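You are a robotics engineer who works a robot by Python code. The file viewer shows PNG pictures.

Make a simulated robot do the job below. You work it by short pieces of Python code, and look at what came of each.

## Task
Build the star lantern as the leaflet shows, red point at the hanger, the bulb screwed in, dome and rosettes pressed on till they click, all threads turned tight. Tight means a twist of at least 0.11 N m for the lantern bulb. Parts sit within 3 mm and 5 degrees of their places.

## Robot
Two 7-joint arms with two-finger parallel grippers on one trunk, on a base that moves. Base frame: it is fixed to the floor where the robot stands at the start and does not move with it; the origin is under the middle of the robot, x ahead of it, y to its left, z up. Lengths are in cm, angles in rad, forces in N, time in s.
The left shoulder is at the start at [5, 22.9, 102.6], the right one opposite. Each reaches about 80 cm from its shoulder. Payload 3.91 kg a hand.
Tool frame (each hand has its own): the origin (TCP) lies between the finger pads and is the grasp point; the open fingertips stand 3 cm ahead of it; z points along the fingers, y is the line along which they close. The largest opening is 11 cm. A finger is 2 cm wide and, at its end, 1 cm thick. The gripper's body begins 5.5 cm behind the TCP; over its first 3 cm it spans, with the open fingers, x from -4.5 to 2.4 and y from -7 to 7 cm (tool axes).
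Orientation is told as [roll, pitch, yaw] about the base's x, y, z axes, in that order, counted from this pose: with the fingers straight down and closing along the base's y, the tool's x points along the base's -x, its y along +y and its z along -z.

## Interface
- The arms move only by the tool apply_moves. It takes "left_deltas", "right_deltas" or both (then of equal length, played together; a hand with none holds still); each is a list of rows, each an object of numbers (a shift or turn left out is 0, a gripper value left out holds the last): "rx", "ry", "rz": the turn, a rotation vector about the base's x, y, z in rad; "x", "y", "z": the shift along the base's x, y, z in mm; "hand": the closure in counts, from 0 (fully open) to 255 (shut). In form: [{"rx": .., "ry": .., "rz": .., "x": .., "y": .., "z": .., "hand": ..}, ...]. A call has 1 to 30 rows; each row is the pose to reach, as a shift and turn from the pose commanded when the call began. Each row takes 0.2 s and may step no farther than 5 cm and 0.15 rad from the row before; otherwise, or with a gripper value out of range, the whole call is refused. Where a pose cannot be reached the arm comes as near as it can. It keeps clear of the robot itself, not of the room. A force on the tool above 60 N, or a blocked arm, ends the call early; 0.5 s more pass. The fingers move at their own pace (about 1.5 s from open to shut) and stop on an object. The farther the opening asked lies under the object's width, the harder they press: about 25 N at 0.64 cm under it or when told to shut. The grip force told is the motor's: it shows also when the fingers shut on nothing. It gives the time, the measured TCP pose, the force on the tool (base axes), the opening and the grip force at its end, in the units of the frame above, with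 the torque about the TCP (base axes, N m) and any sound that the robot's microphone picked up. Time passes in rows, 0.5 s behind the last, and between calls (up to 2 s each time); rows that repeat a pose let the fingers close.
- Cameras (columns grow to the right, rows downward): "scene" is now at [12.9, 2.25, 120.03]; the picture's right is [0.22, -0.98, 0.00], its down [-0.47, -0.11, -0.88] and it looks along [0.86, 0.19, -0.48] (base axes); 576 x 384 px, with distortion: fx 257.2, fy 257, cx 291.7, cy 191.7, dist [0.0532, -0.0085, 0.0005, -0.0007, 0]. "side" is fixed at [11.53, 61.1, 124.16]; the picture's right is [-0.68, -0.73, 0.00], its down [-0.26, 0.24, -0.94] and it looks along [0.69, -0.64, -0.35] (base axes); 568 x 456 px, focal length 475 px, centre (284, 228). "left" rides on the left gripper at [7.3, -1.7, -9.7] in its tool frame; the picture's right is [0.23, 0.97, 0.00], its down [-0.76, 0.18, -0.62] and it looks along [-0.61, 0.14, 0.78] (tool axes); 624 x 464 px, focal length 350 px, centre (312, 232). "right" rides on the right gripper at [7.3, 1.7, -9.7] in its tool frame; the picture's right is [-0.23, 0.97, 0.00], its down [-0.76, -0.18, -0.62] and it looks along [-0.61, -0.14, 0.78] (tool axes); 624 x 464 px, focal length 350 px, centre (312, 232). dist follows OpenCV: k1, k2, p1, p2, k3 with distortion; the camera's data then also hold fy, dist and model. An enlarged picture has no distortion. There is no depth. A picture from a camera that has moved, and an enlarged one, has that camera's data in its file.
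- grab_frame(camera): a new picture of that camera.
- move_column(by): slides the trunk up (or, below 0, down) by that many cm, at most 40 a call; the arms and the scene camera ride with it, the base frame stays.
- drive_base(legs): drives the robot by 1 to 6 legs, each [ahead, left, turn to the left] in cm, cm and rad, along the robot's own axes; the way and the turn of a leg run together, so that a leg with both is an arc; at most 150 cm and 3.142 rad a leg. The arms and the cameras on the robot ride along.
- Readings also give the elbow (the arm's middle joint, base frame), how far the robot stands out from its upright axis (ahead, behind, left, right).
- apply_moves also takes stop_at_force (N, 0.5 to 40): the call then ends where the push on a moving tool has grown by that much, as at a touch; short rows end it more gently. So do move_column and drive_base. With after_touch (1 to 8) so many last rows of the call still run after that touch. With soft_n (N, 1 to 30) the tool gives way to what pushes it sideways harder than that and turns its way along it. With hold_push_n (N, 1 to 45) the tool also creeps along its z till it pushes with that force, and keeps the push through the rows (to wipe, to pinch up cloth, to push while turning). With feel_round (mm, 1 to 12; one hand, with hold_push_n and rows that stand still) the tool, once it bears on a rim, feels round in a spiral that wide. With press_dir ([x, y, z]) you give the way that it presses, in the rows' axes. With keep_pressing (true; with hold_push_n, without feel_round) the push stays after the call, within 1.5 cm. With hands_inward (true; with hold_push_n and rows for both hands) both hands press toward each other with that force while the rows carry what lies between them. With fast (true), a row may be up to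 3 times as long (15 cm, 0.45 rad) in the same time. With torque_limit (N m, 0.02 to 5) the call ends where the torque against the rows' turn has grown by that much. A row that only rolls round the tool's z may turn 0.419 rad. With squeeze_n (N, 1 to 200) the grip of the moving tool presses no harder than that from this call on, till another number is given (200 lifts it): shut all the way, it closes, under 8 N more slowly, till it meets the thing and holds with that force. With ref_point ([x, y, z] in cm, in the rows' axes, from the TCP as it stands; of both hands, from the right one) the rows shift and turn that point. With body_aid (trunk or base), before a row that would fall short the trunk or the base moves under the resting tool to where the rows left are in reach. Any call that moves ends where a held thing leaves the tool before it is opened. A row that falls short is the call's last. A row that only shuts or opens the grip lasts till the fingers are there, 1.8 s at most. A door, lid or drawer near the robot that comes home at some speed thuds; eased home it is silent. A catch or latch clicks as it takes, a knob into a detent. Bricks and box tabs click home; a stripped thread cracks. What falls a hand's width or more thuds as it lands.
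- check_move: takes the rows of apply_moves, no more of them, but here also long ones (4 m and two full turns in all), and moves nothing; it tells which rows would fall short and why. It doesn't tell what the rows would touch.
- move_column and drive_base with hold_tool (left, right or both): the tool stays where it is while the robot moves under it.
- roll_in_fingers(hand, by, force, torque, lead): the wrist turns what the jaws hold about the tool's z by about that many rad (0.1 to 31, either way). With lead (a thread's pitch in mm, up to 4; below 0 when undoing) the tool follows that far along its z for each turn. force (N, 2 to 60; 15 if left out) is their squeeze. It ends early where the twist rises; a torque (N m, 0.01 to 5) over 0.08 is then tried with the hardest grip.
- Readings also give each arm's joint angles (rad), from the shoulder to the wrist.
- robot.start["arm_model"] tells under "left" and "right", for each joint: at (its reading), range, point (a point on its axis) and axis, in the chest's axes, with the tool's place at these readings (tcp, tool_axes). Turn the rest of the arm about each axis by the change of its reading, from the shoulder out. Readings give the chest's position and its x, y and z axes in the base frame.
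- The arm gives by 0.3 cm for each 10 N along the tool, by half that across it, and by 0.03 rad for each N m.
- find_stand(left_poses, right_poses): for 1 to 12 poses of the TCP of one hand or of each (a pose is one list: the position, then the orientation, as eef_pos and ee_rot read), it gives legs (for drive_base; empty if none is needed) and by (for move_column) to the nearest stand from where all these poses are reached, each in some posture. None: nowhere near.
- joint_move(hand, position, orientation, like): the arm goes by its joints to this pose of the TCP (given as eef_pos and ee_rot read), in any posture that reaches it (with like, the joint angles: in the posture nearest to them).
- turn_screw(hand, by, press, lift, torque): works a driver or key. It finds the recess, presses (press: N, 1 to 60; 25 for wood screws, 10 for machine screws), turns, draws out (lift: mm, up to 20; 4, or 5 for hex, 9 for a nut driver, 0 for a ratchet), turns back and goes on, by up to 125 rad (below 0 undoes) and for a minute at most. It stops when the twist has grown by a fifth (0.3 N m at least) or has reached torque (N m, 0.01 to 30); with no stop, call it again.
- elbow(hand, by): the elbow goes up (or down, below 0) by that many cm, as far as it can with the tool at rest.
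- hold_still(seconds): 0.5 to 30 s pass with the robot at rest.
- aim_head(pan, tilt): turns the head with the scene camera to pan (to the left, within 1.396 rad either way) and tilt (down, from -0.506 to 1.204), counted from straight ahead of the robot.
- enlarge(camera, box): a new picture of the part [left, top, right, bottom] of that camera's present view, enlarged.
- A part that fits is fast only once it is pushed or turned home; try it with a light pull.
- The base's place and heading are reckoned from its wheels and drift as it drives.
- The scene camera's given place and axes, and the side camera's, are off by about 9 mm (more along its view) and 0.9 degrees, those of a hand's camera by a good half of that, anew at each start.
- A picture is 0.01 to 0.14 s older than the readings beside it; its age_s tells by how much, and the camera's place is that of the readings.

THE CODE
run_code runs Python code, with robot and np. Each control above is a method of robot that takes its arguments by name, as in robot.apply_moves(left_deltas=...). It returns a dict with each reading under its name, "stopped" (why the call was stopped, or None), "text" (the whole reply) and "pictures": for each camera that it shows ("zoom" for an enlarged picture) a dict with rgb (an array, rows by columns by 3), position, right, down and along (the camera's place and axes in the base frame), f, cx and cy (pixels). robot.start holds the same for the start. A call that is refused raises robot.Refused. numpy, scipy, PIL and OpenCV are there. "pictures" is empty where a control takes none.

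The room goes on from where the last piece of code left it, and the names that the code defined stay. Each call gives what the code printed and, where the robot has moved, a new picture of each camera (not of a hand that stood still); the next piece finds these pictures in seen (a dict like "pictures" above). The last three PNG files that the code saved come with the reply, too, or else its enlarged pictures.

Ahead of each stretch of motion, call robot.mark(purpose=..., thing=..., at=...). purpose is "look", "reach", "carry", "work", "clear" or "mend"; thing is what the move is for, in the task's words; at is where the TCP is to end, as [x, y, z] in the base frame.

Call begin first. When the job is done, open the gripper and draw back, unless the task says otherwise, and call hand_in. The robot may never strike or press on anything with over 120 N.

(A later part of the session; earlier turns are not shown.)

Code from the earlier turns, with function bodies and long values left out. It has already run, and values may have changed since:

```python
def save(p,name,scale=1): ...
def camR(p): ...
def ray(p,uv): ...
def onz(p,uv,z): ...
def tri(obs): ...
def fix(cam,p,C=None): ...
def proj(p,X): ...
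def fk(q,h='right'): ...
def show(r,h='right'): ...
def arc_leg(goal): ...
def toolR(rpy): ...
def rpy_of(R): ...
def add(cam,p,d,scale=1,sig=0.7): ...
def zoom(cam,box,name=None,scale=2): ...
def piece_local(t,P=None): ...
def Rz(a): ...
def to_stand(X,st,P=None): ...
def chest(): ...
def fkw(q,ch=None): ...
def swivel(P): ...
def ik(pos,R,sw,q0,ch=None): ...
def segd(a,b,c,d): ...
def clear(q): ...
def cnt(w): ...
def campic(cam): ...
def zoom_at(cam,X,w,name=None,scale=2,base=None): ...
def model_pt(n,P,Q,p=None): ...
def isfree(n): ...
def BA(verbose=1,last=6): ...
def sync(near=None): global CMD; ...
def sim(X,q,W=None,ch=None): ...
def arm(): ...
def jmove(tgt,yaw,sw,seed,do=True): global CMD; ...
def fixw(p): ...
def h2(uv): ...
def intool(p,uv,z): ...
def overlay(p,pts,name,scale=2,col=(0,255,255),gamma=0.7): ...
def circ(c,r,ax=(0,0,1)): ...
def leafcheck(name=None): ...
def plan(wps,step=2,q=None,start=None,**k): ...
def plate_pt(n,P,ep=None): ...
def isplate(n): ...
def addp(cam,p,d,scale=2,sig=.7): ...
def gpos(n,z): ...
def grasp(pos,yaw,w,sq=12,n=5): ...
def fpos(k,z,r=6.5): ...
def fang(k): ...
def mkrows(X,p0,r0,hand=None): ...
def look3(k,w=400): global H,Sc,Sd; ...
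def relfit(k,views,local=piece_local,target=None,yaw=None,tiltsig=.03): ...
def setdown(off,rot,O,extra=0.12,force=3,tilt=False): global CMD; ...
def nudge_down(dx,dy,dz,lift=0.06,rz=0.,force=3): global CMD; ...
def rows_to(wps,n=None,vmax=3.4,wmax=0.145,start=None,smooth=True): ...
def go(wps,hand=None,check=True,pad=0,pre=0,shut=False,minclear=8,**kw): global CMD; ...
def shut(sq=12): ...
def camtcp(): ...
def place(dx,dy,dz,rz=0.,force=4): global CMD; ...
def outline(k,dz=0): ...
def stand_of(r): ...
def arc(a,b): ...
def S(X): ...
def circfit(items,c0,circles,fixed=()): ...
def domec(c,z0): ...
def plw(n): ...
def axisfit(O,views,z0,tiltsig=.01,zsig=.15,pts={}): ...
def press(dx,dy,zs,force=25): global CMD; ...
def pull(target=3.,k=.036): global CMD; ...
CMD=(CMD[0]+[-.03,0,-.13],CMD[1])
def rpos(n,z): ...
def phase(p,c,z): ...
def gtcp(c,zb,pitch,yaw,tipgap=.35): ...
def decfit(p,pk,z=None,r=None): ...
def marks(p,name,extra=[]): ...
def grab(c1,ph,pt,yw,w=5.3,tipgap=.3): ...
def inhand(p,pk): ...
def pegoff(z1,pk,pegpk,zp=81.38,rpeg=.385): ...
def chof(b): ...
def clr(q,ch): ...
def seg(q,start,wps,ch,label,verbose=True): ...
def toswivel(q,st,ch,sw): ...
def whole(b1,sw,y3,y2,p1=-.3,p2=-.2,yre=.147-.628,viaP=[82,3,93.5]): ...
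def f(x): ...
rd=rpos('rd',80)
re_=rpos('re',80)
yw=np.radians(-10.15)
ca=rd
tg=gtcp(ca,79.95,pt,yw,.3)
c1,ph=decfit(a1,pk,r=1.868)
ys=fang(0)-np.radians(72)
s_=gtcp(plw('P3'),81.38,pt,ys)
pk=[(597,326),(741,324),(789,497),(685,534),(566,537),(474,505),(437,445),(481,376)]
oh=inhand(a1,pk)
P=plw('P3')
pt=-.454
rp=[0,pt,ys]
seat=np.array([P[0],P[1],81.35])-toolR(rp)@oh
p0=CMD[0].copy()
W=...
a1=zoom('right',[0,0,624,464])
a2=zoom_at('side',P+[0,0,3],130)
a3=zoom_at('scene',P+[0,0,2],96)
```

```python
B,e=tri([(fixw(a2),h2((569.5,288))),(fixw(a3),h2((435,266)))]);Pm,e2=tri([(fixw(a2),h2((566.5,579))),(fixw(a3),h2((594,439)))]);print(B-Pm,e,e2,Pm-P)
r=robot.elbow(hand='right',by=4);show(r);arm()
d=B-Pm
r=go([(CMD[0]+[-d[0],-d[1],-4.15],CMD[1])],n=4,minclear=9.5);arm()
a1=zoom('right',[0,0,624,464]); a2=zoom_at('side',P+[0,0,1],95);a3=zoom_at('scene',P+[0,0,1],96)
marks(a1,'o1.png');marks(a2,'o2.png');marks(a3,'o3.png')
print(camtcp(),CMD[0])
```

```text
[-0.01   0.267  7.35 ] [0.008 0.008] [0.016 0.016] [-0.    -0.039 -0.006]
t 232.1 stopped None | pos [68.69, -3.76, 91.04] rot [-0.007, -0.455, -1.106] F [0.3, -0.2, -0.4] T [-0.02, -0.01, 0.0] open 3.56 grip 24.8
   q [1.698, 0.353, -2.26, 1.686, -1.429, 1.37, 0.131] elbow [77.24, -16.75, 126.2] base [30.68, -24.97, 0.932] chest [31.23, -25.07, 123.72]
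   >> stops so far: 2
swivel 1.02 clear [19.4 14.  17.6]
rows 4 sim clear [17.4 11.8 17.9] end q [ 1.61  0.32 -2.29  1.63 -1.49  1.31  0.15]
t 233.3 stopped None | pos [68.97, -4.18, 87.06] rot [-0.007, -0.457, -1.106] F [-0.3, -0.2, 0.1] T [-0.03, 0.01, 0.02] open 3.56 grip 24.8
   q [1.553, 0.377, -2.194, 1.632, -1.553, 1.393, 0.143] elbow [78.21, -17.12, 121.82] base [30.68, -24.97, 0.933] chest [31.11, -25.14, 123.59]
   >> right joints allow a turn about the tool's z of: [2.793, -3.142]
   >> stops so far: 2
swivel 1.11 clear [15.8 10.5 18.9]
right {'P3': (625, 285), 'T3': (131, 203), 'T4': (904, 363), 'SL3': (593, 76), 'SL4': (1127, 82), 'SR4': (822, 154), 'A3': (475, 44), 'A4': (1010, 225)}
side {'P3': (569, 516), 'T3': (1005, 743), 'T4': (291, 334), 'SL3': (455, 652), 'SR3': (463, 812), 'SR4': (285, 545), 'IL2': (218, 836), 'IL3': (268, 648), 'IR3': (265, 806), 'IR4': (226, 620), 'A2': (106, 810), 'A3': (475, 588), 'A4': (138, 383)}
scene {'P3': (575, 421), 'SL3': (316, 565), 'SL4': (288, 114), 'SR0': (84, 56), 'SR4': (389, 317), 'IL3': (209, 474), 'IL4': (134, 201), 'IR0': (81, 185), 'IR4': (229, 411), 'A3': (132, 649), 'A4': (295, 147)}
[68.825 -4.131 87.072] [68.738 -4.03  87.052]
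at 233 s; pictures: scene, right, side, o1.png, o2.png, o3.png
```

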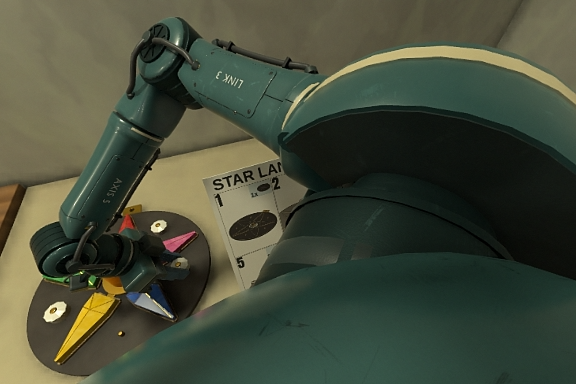

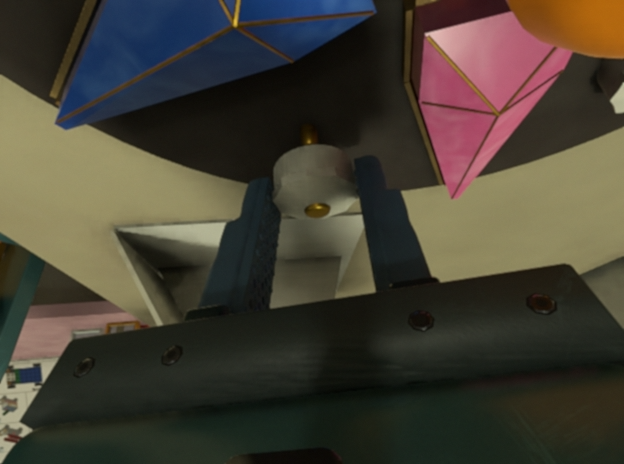

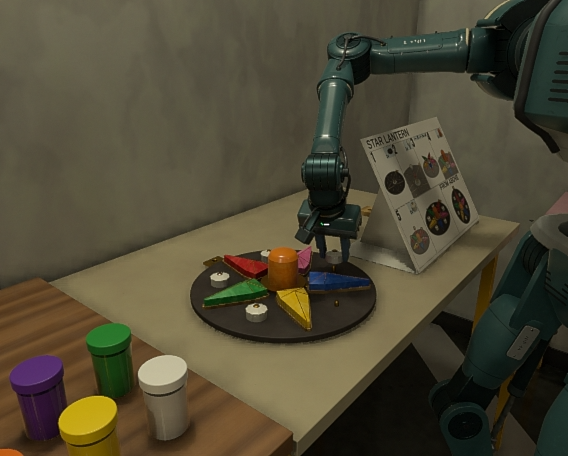

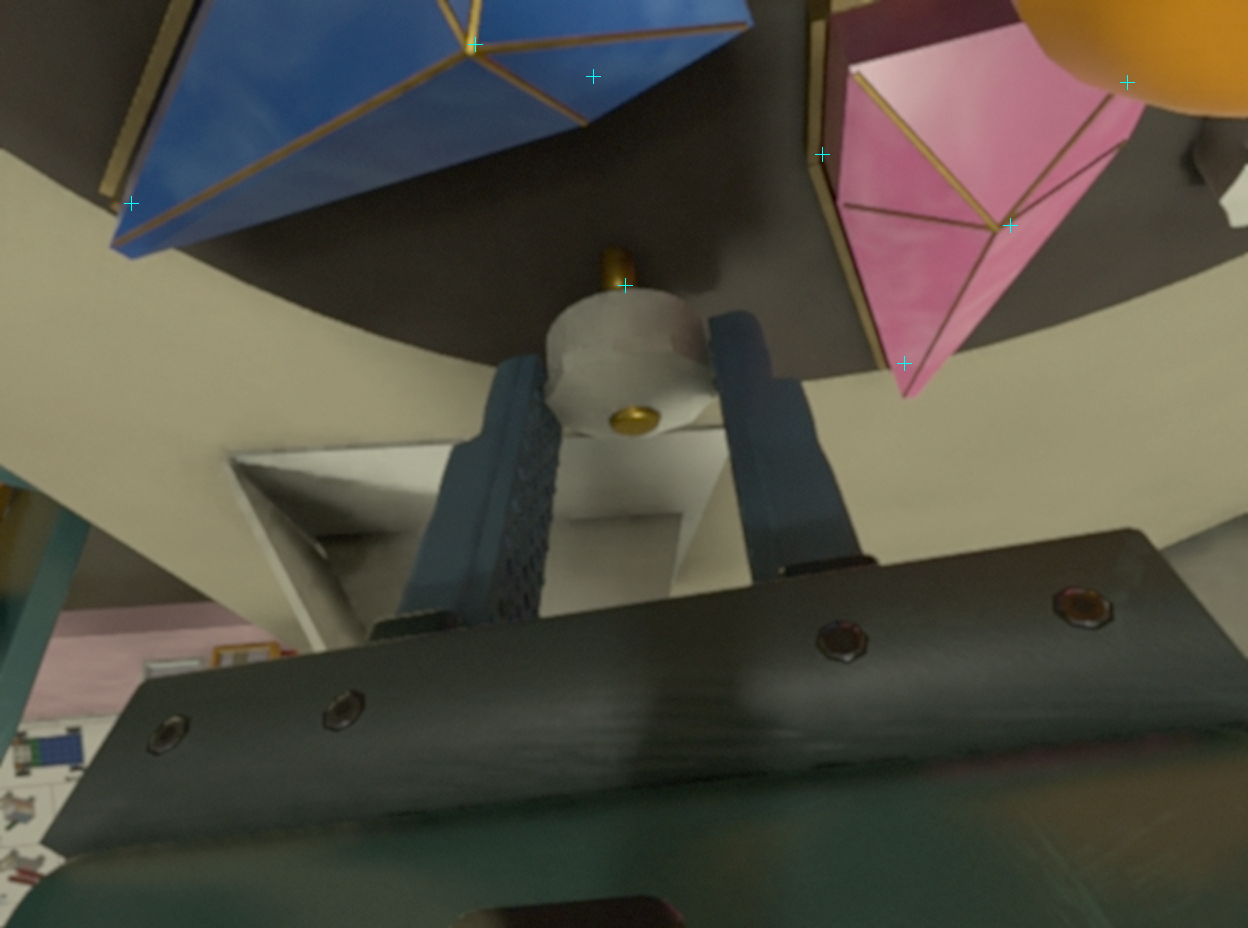

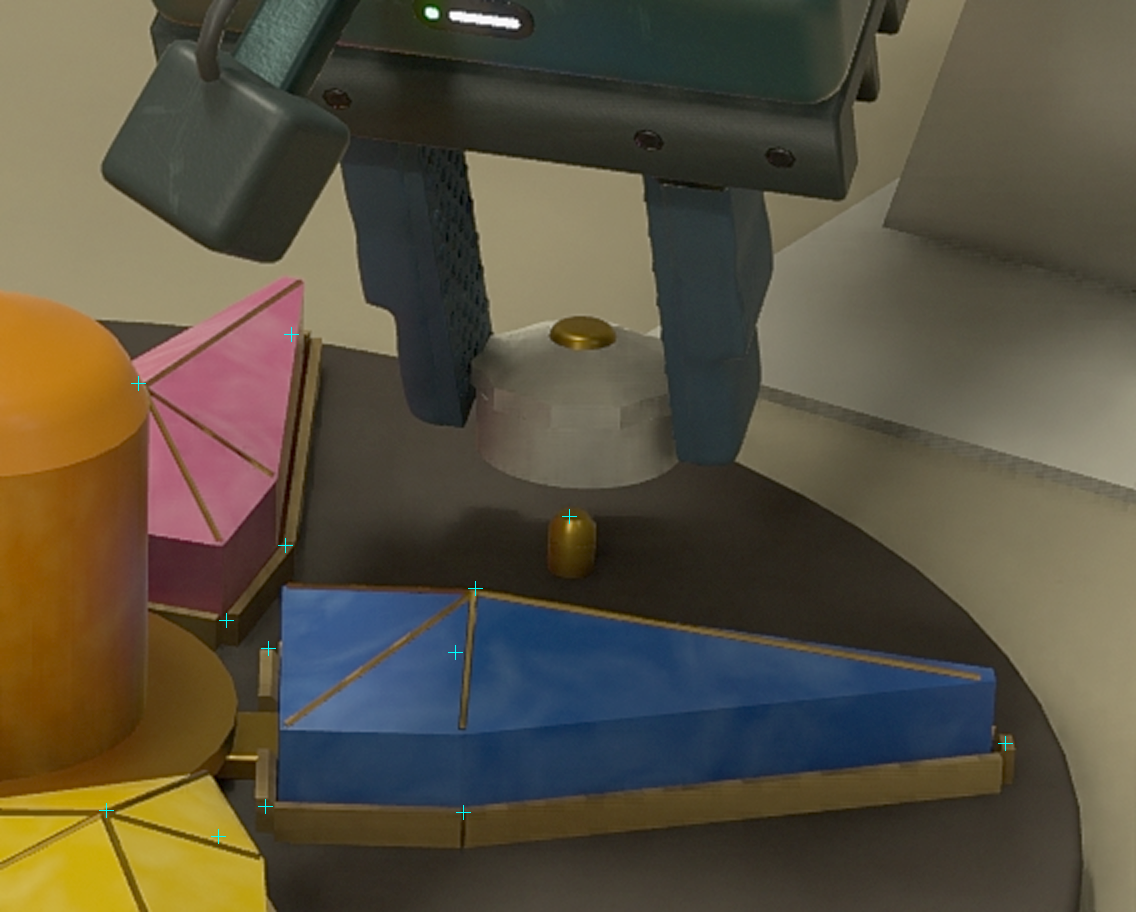

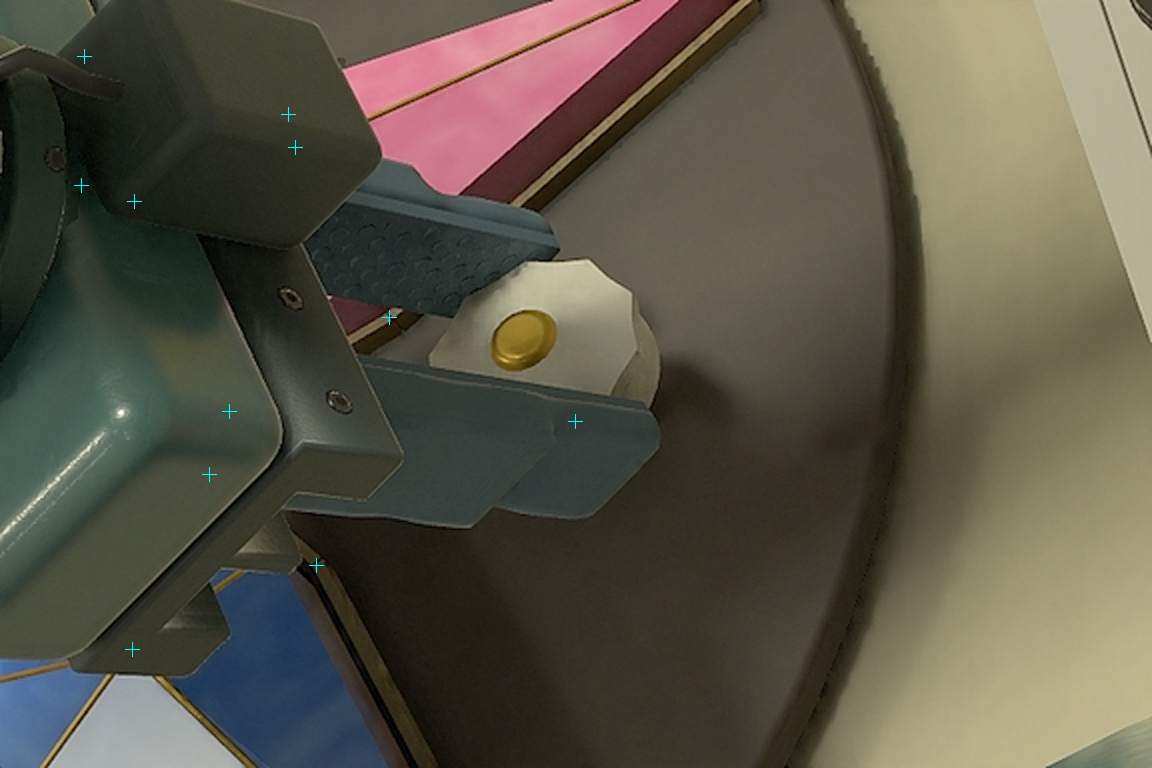

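```python
B,e=tri([(fixw(a2),h2((583,333))),(fixw(a3),h2((524,340)))]);d=B-Pm;print(d,e)
O=np.array([P[0],P[1],81.38])
off,tl_=axisfit(O,[(a1,{'P3':(620,290),'SR4':(815,162),'A3':(470,52),'A4':(998,229)},[(1.75,0,[(560,313),(590,295),(630,288),(665,292),(693,309)])],{2.0:(634,421)}),
 (a2,{'P3':(571.5,516),'T3':(1005,743),'SR3':(463,812),'A3':(473,592),'A2':(107,814)},[(1.75,0,[(495,467),(535,483),(578,488),(625,483),(660,470)])],{2.0:(583,333)}),
 (a3,{'P3':(577,420),'SL3':(318,564)},[],{2.0:(524,340)})],2.4)
m=(d[:2]+off[:2])/2;assert np.linalg.norm(d[:2]-off[:2])<.15
r=place(-m[0],-m[1],2.33,force=12);arm()
print(camtcp())
a2=zoom_at('side',P+[0,0,1],95,'a2.png')
```

```text
[ 0.035 -0.151  3.353] [0.01 0.01]
right plate {'P3': 0.2, 'SR4': 0.7, 'A3': 1.6, 'A4': 2.3} part [ 0.3  0.6  0.3  0.3 -0.3 -0.3 -1. ] [ 0.095 -0.076 -0.066]
side plate {'P3': 0.8, 'T3': 0.2, 'SR3': 0.3, 'A3': 2.2, 'A2': 1.8} part [ 0.3  1.   0.8 -0.2 -1.1 -0.8  0.8] [ 0.027 -0.031  0.011]
scene plate {'P3': 0.1, 'SL3': 0.2} part [-0.3  0.2] [-0.024  0.018  0.   ]
offset [ 0.024 -0.143  2.212] tilt [-0.004 -0.   ] sd [0.033 0.034 0.026 0.01  0.01 ]
t 234.9 stopped None | pos [68.74, -3.88, 84.92] rot [-0.006, -0.462, -1.106] F [0.8, -3.4, 9.9] T [-0.19, -0.02, 0.0] open 3.56 grip 24.9
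   q [1.499, 0.347, -2.204, 1.566, -1.571, 1.372, 0.131] elbow [77.31, -16.72, 120.31] base [30.68, -24.97, 0.932] chest [31.07, -25.06, 123.6]
   >> right joints allow a turn about the tool's z of: [2.793, -3.142]
   >> stops so far: 2
moved [-0.096  0.244 -2.236]
swivel 1.11 clear [14.4  9.5 20.3]
[68.728 -3.887 84.836]
at 235 s; pictures: scene, right, side, a2.png
```

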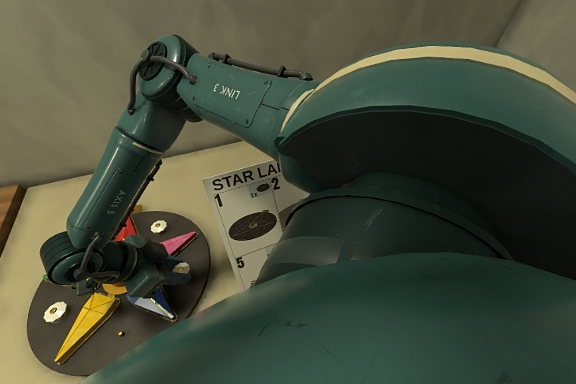

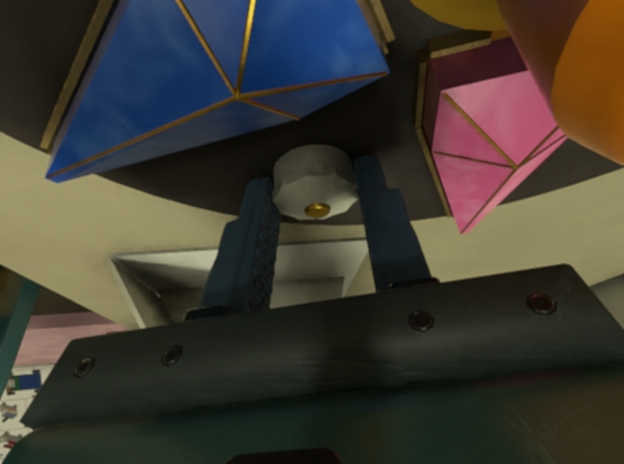

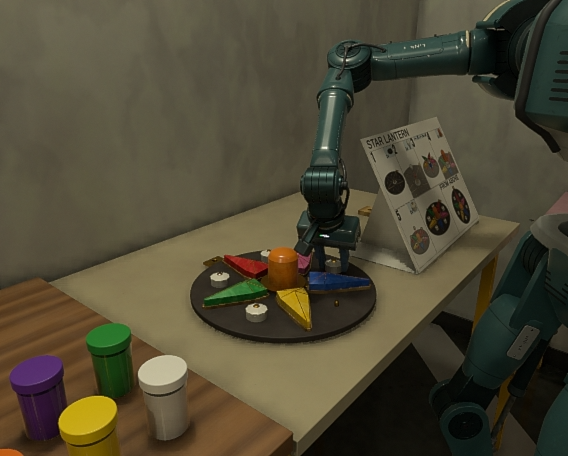

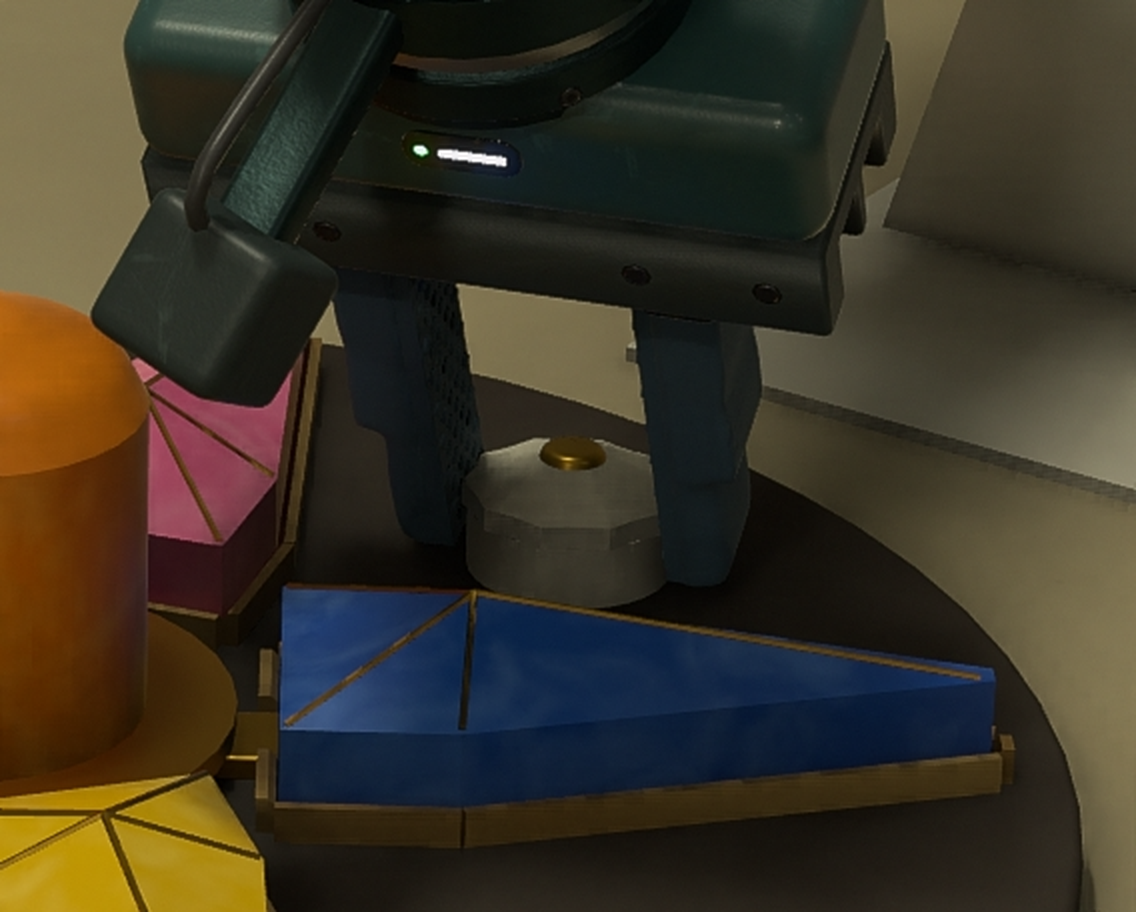

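```python
robot.mark(purpose='work',thing='rosette',at=[float(v) for v in seat])
r=press(.02,-.07,[.1,.2,.27])
if 'heard' in r['text']:
    t0=camtcp();r=pull(2.7,.037);print('rose by',camtcp()-t0)
arm();leafcheck()
a2=zoom_at('side',P+[0,0,1],95,'a2.png')
```

```text
t 235.9 stopped None | pos [68.78, -3.89, 84.67] rot [-0.006, -0.464, -1.107] F [0.6, -5.3, 13.2] T [-0.17, -0.06, -0.03] open 3.56 grip 25.0
   q [1.497, 0.346, -2.204, 1.564, -1.573, 1.372, 0.131] elbow [77.54, -16.28, 119.94] base [30.68, -24.97, 0.932] chest [31.07, -25.05, 123.59]
   >> right joints allow a turn about the tool's z of: [2.793, -3.142]
   >> heard: snap
   >> stops so far: 2
moved [ 0.008 -0.012 -0.06 ]
t 236.7 stopped None | pos [68.81, -3.91, 84.68] rot [-0.006, -0.454, -1.104] F [-1.3, 1.3, -6.0] T [-0.01, 0.02, 0.0] open 3.56 grip 24.8
   q [1.503, 0.353, -2.204, 1.578, -1.578, 1.365, 0.136] elbow [77.48, -16.81, 120.22] base [30.68, -24.96, 0.933] chest [31.15, -25.12, 123.64]
   >> right joints allow a turn about the tool's z of: [2.793, -3.142]
   >> stops so far: 2
rose by [-0.028  0.042 -0.017]
swivel 1.11 clear [14.5  9.5 20. ]
leaflet shift px (15 px = 1 cm) [(0, 0, 0.98), (0, 0, 0.97), (0, 0, 0.98)]
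at 237 s; pictures: scene, side, a2.png
```

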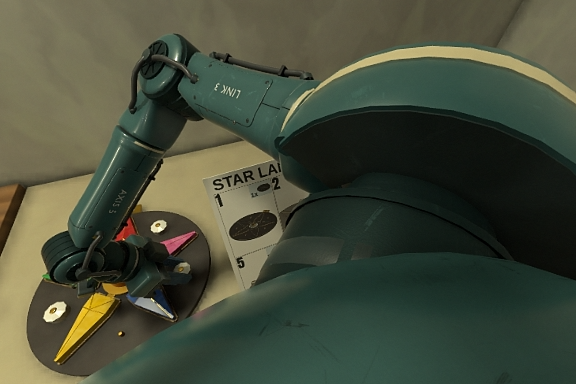

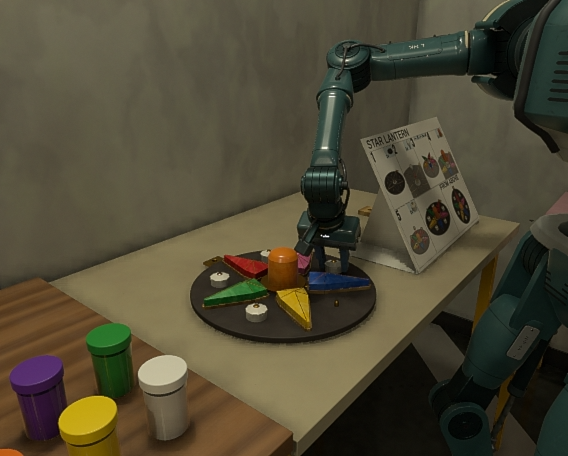

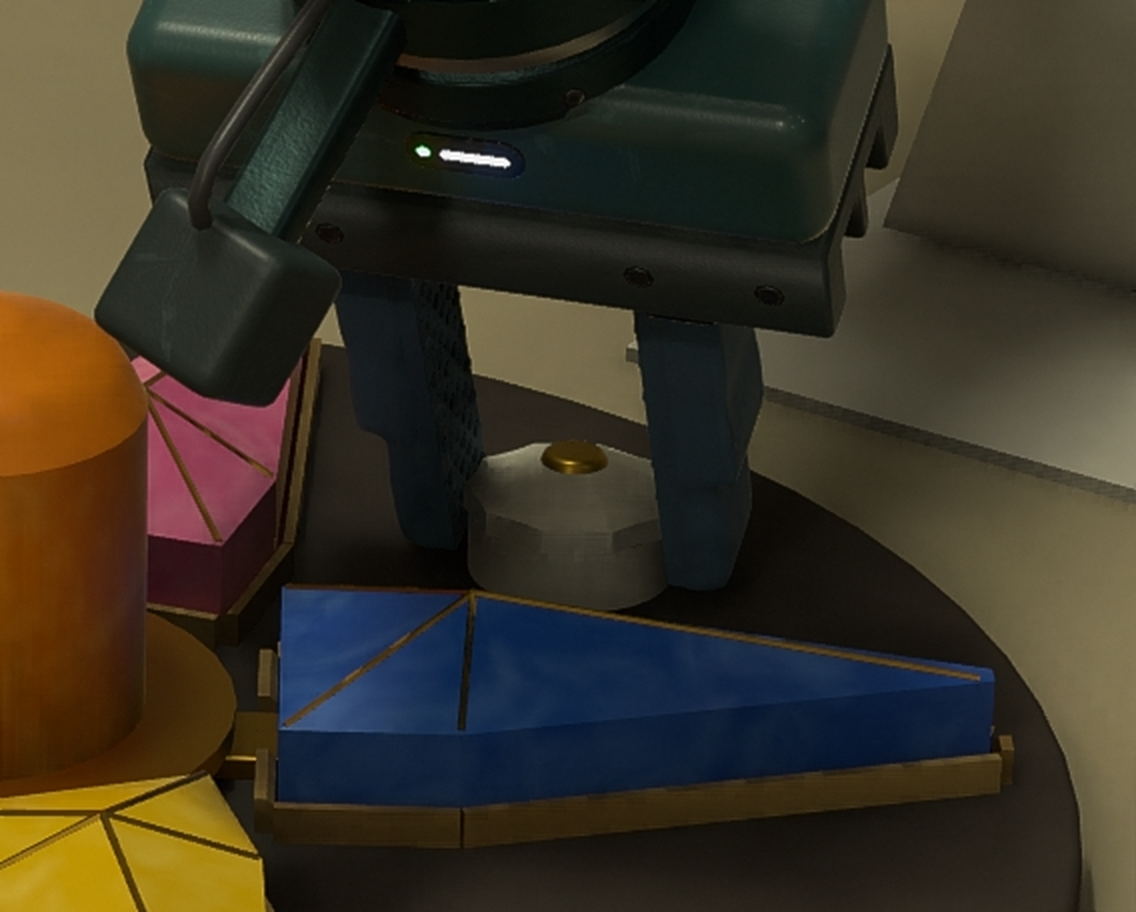

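```python
pt=-.32;yw=np.radians(-28.45);ca=re_;tg=gtcp(ca,79.95,pt,yw,.3);print(tg)
W=[(CMD[0]+[0,0,6.5],CMD[1]),([74,-2,93.3],CMD[1]),([86,-1,93.5],[0,-.42,-.95]),([99,-13,93],[0,-.36,-.68]),([105,-36,91],[0,pt,-.52]),(tg+[-.5,.3,2.9],[0,pt,yw])]
q=plan(W)
q,st=seg(q,(W[-1][0],np.array(W[-1][1])),[(tg,[0,pt,yw])],None,'down')
for sw in(.6,.8,1.,1.2,1.4):
    qq,e,P_=ik(tg,toolR([0,pt,yw]),sw,q);print('grasp',sw,'%.2f'%e,qq.round(2),clr(qq,None).round(1))
y2=fang(0)-np.radians(36);rp2=[0,pt,y2];s2_=gtcp(plw('P2'),81.38,pt,y2)
WB=[(tg+[-1,1,4],[0,pt,yw]),([103,-30,92],rp2),([96,-8,95],rp2),([80,5,96],rp2),([65,6,95],rp2),(s2_+[.5,0,6],rp2),(s2_+[0,0,2.3],rp2)]
q2=plan(WB,q=q,start=st)
for sw in(1.,1.2,1.4,1.6):
    qq,e,P_=ik(s2_,toolR(rp2),sw,q2);print('seat',sw,'%.2f'%e,qq.round(2),clr(qq,None).round(1))
```

```text
[107.418 -45.425  83.412]
1 [68.7 -4.  86.9 -1.1] [ 1.55  0.37 -2.19  1.63 -1.56  1.39  0.15] 0.000 [ 78. -17. 122.] sw 1.12 [15.7 10.4 19.1]
3 [70.5 -3.4 91.6 -1.1] [ 1.64  0.42 -2.16  1.66 -1.5   1.46  0.09] 0.000 [ 79. -18. 125.] sw 1.12 [18.1 13.1 17.1]
5 [76.3 -1.9 93.3 -1.1] [ 1.68  0.47 -2.16  1.53 -1.5   1.48 -0.12] 0.000 [ 80. -20. 125.] sw 1.10 [18.7 14.5 17.5]
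7 [83.  -1.3 93.4 -1. ] [ 1.67  0.52 -2.17  1.38 -1.54  1.44 -0.39] 0.000 [ 80. -21. 125.] sw 1.07 [18.6 15.4 19.6]
9 [88.8 -3.6 93.4 -0.9] [ 1.68  0.62 -2.2   1.34 -1.59  1.38 -0.61] 0.000 [ 82. -24. 125.] sw 1.06 [18.6 16.2 20.4]
11 [93.7 -8.1 93.2 -0.8] [ 1.71  0.78 -2.23  1.37 -1.65  1.29 -0.81] 0.000 [ 83. -29. 126.] sw 1.05 [18.7 17.4 20.5]
13 [ 98.3 -12.9  93.   -0.7] [ 1.72  0.92 -2.26  1.35 -1.69  1.21 -1.03] 0.000 [ 83. -33. 125.] sw 1.05 [18.6 18.6 22.1]
15 [100.6 -19.1  92.5  -0.6] [ 1.76  1.09 -2.3   1.41 -1.75  1.15 -1.17] 0.000 [ 83. -38. 125.] sw 1.07 [18.5 18.2 22.8]
17 [102.3 -25.7  91.9  -0.6] [ 1.79  1.27 -2.33  1.45 -1.8   1.1  -1.32] 0.000 [ 82. -44. 125.] sw 1.10 [18.2 17.  23.1]
19 [104.  -32.2  91.3  -0.5] [ 1.82  1.42 -2.34  1.42 -1.82  1.05 -1.52] 0.000 [ 81. -48. 124.] sw 1.13 [17.4 15.5 23.5]
21 [105.5 -38.4  89.7  -0.5] [ 1.8   1.52 -2.36  1.34 -1.78  0.95 -1.72] 0.000 [ 79. -51. 123.] sw 1.10 [16.6 14.  23.6]
23 [106.5 -43.3  87.2  -0.5] [ 1.72  1.52 -2.41  1.21 -1.66  0.8  -1.87] 0.000 [ 79. -51. 123.] sw 0.97 [16.3 13.  23.6]
25 [106.9 -45.1  86.3  -0.5] [ 1.68  1.51 -2.44  1.15 -1.58  0.74 -1.95] 0.000 [ 79. -51. 122.] sw 0.90 [16.1 12.8 23.7]
every row is in reach
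   down 3 err 0.000 clear [15.6 12.7 24.1 23.7] margin [1.35 1.1  0.09 1.   1.37 1.33 0.99] sw 0.69
grasp 0.6 0.04 [ 1.58  1.38 -2.57  1.03 -1.33  0.59 -2.02] [15.8 13.  24.6 24.7]
grasp 0.8 0.00 [ 1.26  1.44 -2.12  1.04 -1.48  0.66 -2.  ] [14.6 11.9 24.6 24.7]
grasp 1.0 0.00 [ 0.49  1.44 -1.18  1.04 -1.65  0.76 -2.  ] [12.6 10.1 24.6 24.7]
grasp 1.2 0.00 [ 0.02  1.38 -0.54  1.04 -1.81  0.86 -2.02] [10.5  8.2 24.6 24.7]
grasp 1.4 0.00 [-0.13  1.29 -0.22  1.04 -1.96  0.96 -2.06] [ 8.5  6.1 24.6 24.7]
1 [107.  -44.9  85.2  -0.5] [ 1.64  1.47 -2.47  1.12 -1.52  0.69 -1.95] 0.000 [ 80. -50. 122.] sw 0.82 [16.1 12.8 23.9]
3 [105.6 -41.   88.5  -0.5] [ 1.79  1.55 -2.4   1.3  -1.76  0.88 -1.8 ] 0.000 [ 79. -51. 123.] sw 1.06 [16.3 13.2 23.1]
5 [104.1 -34.7  90.5  -0.5] [ 1.83  1.49 -2.36  1.42 -1.83  1.   -1.63] 0.000 [ 80. -50. 123.] sw 1.13 [17.  14.5 22.9]
7 [102.5 -28.4  92.1  -0.5] [ 1.85  1.38 -2.35  1.49 -1.83  1.07 -1.49] 0.000 [ 81. -47. 124.] sw 1.15 [17.9 16.1 22.6]
9 [100.5 -22.   93.1  -0.5] [ 1.83  1.23 -2.32  1.51 -1.8   1.11 -1.35] 0.000 [ 83. -43. 125.] sw 1.12 [18.7 17.6 22. ]
11 [ 98.4 -15.6  94.   -0.5] [ 1.8   1.06 -2.29  1.49 -1.74  1.15 -1.24] 0.000 [ 83. -38. 126.] sw 1.10 [19.2 18.6 21.5]
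13 [96.2 -9.4 94.8 -0.5] [ 1.77  0.9  -2.25  1.42 -1.68  1.19 -1.16] 0.000 [ 83. -32. 126.] sw 1.08 [19.4 19.  21.1]
15 [91.8 -4.6 95.3 -0.5] [ 1.76  0.77 -2.22  1.44 -1.66  1.23 -1.04] 0.000 [ 83. -28. 127.] sw 1.08 [19.6 17.7 20. ]
17 [86.5 -0.3 95.6 -0.5] [ 1.75  0.64 -2.18  1.46 -1.63  1.28 -0.9 ] 0.000 [ 82. -24. 127.] sw 1.09 [19.8 16.9 19.8]
19 [81.2  3.7 95.9 -0.5] [ 1.73  0.49 -2.14  1.44 -1.6   1.32 -0.79] 0.000 [ 80. -20. 127.] sw 1.09 [19.9 17.2 21.2]
21 [75.   5.3 95.7 -0.5] [ 1.72  0.39 -2.12  1.5  -1.59  1.35 -0.63] 0.000 [ 78. -17. 127.] sw 1.10 [20.  17.5 21.9]
23 [68.2  5.8 95.2 -0.5] [ 1.71  0.28 -2.1   1.58 -1.58  1.37 -0.45] 0.000 [ 76. -15. 127.] sw 1.12 [20.  18.  23.3]
25 [62.1  5.9 93.1 -0.5] [ 1.66  0.15 -2.09  1.59 -1.59  1.37 -0.3 ] 0.000 [ 73. -12. 125.] sw 1.14 [19.  18.  26.2]
27 [58.7  5.9 89.2 -0.5] [ 1.58  0.06 -2.12  1.55 -1.63  1.34 -0.22] 0.000 [ 71. -10. 123.] sw 1.15 [17.1 16.7 29. ]
29 [58.3  5.9 87.2 -0.5] [ 1.53  0.04 -2.14  1.51 -1.65  1.31 -0.22] 0.000 [ 71. -10. 121.] sw 1.15 [16.  15.8 29.8]
seat 1.0 0.00 [ 1.57 -0.04 -2.28  1.46 -1.57  1.18 -0.21] [17.4 17.2 30.5 37.6]
seat 1.2 0.00 [ 1.46  0.03 -2.13  1.46 -1.71  1.31 -0.22] [14.  13.9 30.5 37.6]
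seat 1.4 0.00 [ 1.34  0.09 -1.97  1.46 -1.86  1.45 -0.25] [10.4 10.3 30.5 37.6]
seat 1.6 0.00 [ 1.22  0.13 -1.8   1.46 -2.    1.57 -0.3 ] [ 6.6  6.6 30.5 37.6]
at 237 s; pictures: scene, side
```

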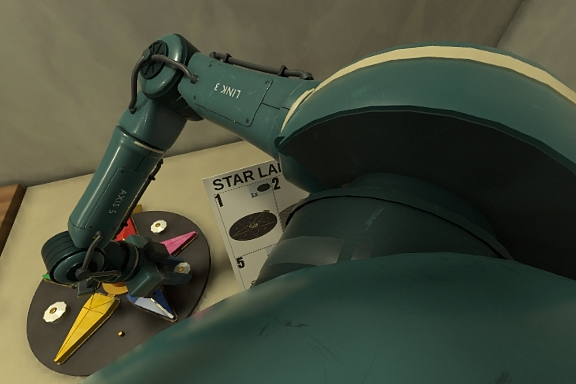

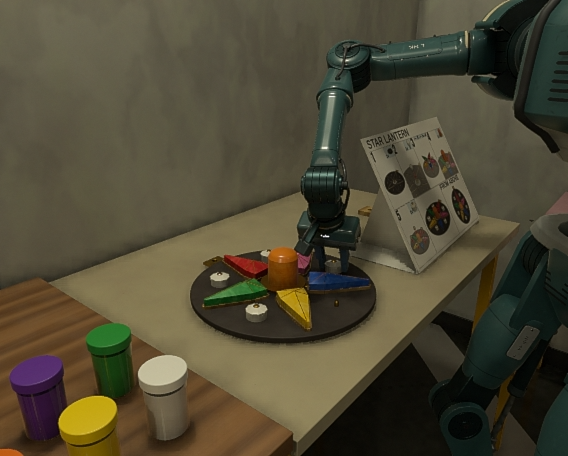

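```python
robot.mark(purpose='clear',thing='rosette',at=[float(v) for v in W[0][0]])
r=robot.apply_moves(right_deltas=[dict(hand=cnt(5.3))]);show(r)
robot.mark(purpose='reach',thing='rosette',at=[float(v) for v in tg])
r=go(W,minclear=10);arm();leafcheck()
a1=zoom_at('right',[ca[0],ca[1],82],260,'a1.png');print(camtcp())
c4=zoom('scene',[10,195,250,355]);marks(c4,'o1.png')
```

```text
t 237.6 stopped None | pos [68.83, -3.91, 84.7] rot [-0.006, -0.454, -1.104] F [0.3, 0.2, 0.5] T [-0.03, 0.03, 0.02] open 5.27 grip 0.0
   q [1.501, 0.353, -2.204, 1.574, -1.578, 1.365, 0.133] elbow [77.48, -16.81, 120.22] base [30.68, -24.97, 0.932] chest [31.12, -25.15, 123.66]
   >> left_mean force: [-0.04, -0.11, -0.11]
   >> right_mean force: [-0.28, 0.09, -0.02]
   >> right joints allow a turn about the tool's z of: [2.793, -3.142]
   >> stops so far: 2
rows 25 sim clear [15.7 10.4 17. ] end q [ 1.68  1.51 -2.43  1.15 -1.58  0.74 -1.95]
t 243.0 stopped None | pos [107.03, -45.23, 86.09] rot [-0.004, -0.322, -0.496] F [0.1, 0.0, 0.1] T [0.02, 0.04, 0.02] open 5.27 grip 0.0
   q [1.459, 1.515, -2.194, 1.138, -1.593, 0.756, -1.957] elbow [79.18, -50.76, 122.15] base [30.68, -24.97, 0.933] chest [31.12, -25.15, 123.61]
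   >> right joints allow a turn about the tool's z of: [4.887, -1.047]
   >> stops so far: 2
swivel 0.92 clear [15.8 12.6 23.9]
leaflet shift px (15 px = 1 cm) [(0, 0, 1.0), (0, 0, 0.98), (0, 0, 0.97)]
[107.002 -45.177  86.143]
scene {'P0': (388, 243), 'P1': (234, 551), 'P2': (522, 656), 'P3': (805, 369), 'P4': (694, 158), 'T0': (553, 103), 'T1': (177, 393), 'T3': (779, 598), 'T4': (874, 188), 'SL0': (487, 254), 'SL1': (339, 447), 'SL2': (470, 574), 'SL3': (700, 427), 'SL4': (688, 244), 'SR0': (605, 220), 'SR1': (394, 330), 'SR2': (362, 536), 'SR3': (593, 533), 'SR4': (729, 326), 'IL0': (483, 309), 'IL1': (408, 444), 'IL2': (519, 501), 'IL3': (656, 390), 'IL4': (626, 279), 'IR0': (604, 273), 'IR1': (459, 329), 'IR2': (415, 466), 'IR3': (550, 492), 'IR4': (664, 364), 'A0': (522, 209), 'A1': (329, 365), 'A2': (377, 541), 'A3': (625, 461), 'A4': (691, 257)}
at 243 s; pictures: scene, right, side, a1.png, o1.png
```

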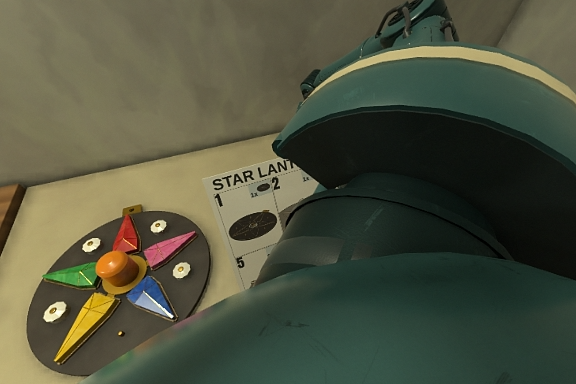

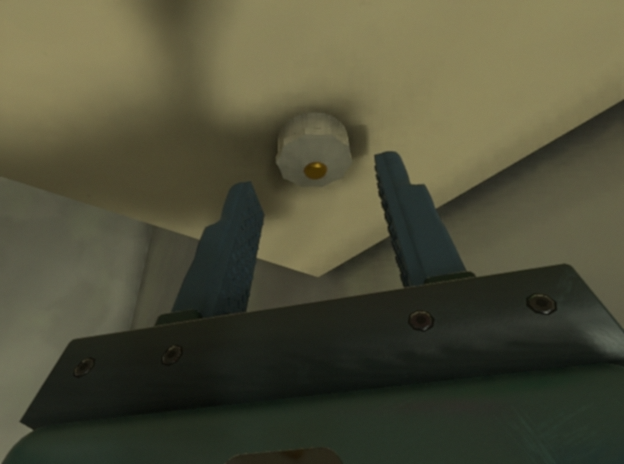

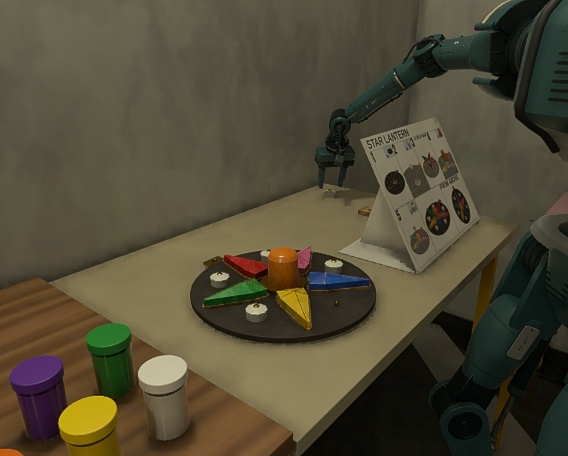

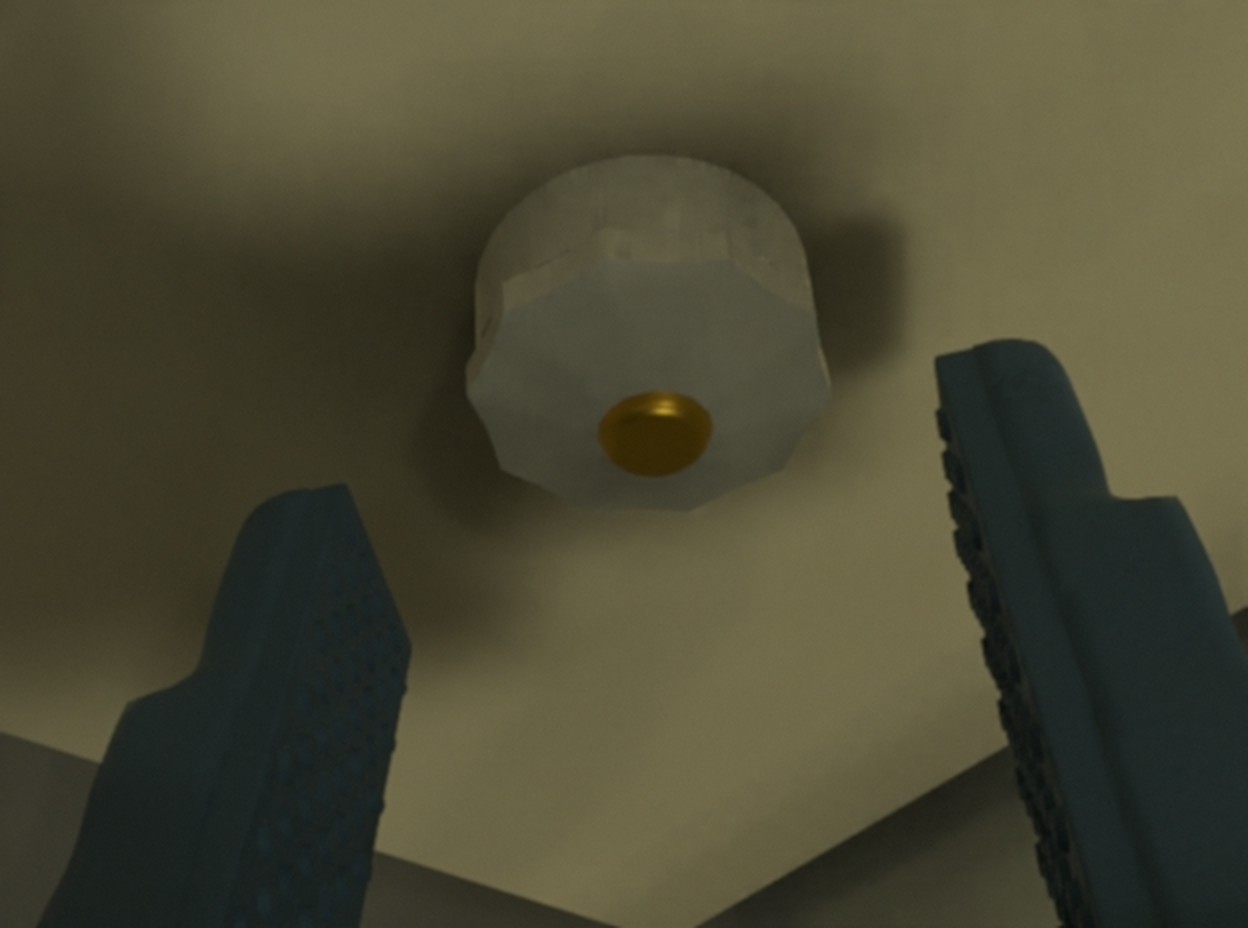

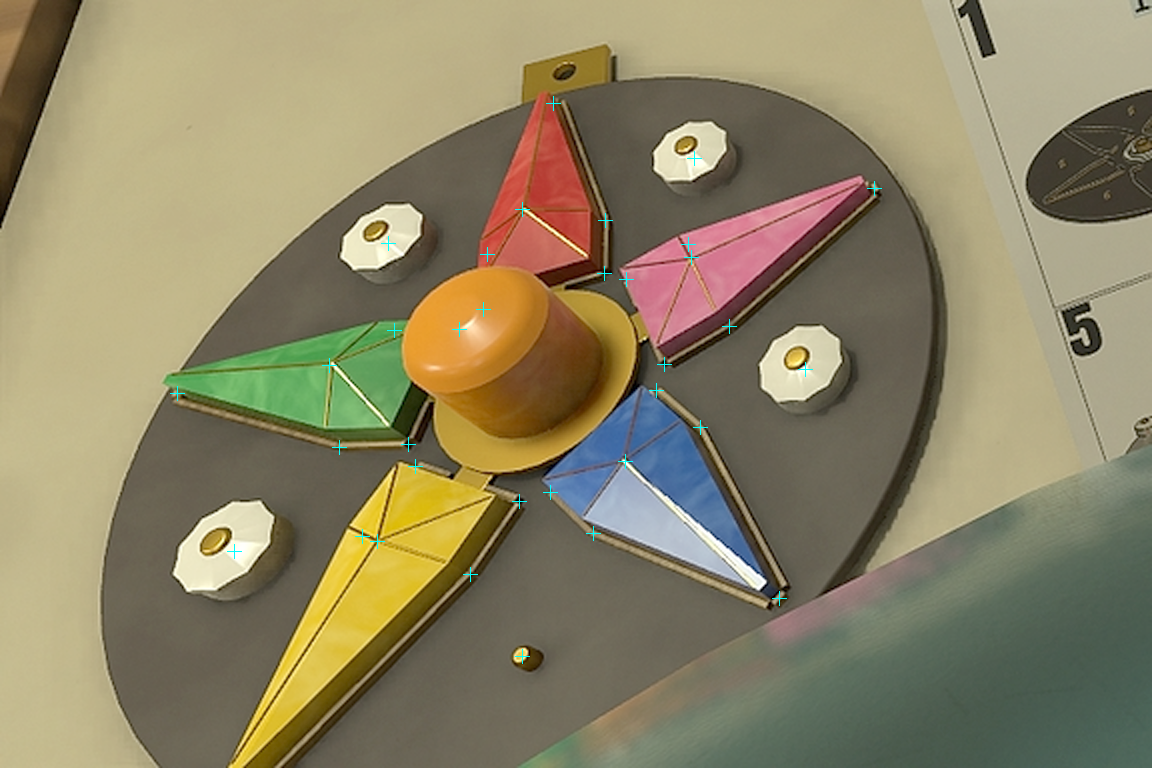

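```python
P=plw('P2');b_side=zoom_at('side',P+[0,0,1],95);b_sc=zoom_at('scene',P+[0,0,1],96)
pk=[(606,255),(733,260),(817,317),(831,396),(784,469),(692,511),(585,509),(501,467),(468,394),(503,314)]
c1,ph=decfit(a1,pk,r=1.868)
r=grab(c1,ph,pt,yw,w=5.3,tipgap=.35);arm()
print(camtcp())
a1=zoom_at('right',[ca[0],ca[1],81.5],260,'a1.png');marks(b_side,'o2.png');marks(b_sc,'o3.png')
```

```text
decagon c [108.119 -45.853] r 1.868 z 81.27 phase 8.0 rms 0.012
target [107.333 -45.43   83.506] yaw -0.48839870126491686 from [106.918 -45.125  86.312] err [ 0.085 -0.053 -0.17 ]
rows 4 sim clear [14.9 12.1 24. ] end q [ 1.36  1.43 -2.24  1.05 -1.46  0.64 -2.  ]
t 244.9 stopped None | pos [107.35, -45.43, 83.39] rot [-0.001, -0.321, -0.489] F [-1.2, 0.0, -0.8] T [0.02, 0.01, -0.02] open 3.56 grip 24.9
   q [1.353, 1.435, -2.227, 1.044, -1.459, 0.648, -2.009] elbow [80.2, -48.9, 120.93] base [30.68, -24.97, 0.932] chest [31.11, -25.15, 123.61]
   >> right joints allow a turn about the tool's z of: [4.887, -0.873]
   >> stops so far: 2
swivel 0.78 clear [14.9 12.1 24.5]
[107.359 -45.465  83.425]
side {'P2': (573, 528), 'P3': (534, 110), 'T2': (242, 860), 'T3': (969, 336), 'SL2': (243, 525), 'SL3': (420, 245), 'SR3': (427, 405), 'SR4': (249, 139), 'IL2': (182, 429), 'IL3': (233, 241), 'IR3': (229, 399), 'IR4': (190, 213), 'A2': (70, 403), 'A3': (439, 181)}
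scene {'P2': (597, 426), 'SL2': (467, 222), 'SR2': (199, 126), 'SR3': (773, 119), 'IL2': (590, 40), 'IR3': (666, 16), 'A2': (236, 139)}
at 245 s; pictures: scene, right, side, a1.png, o2.png, o3.png
```

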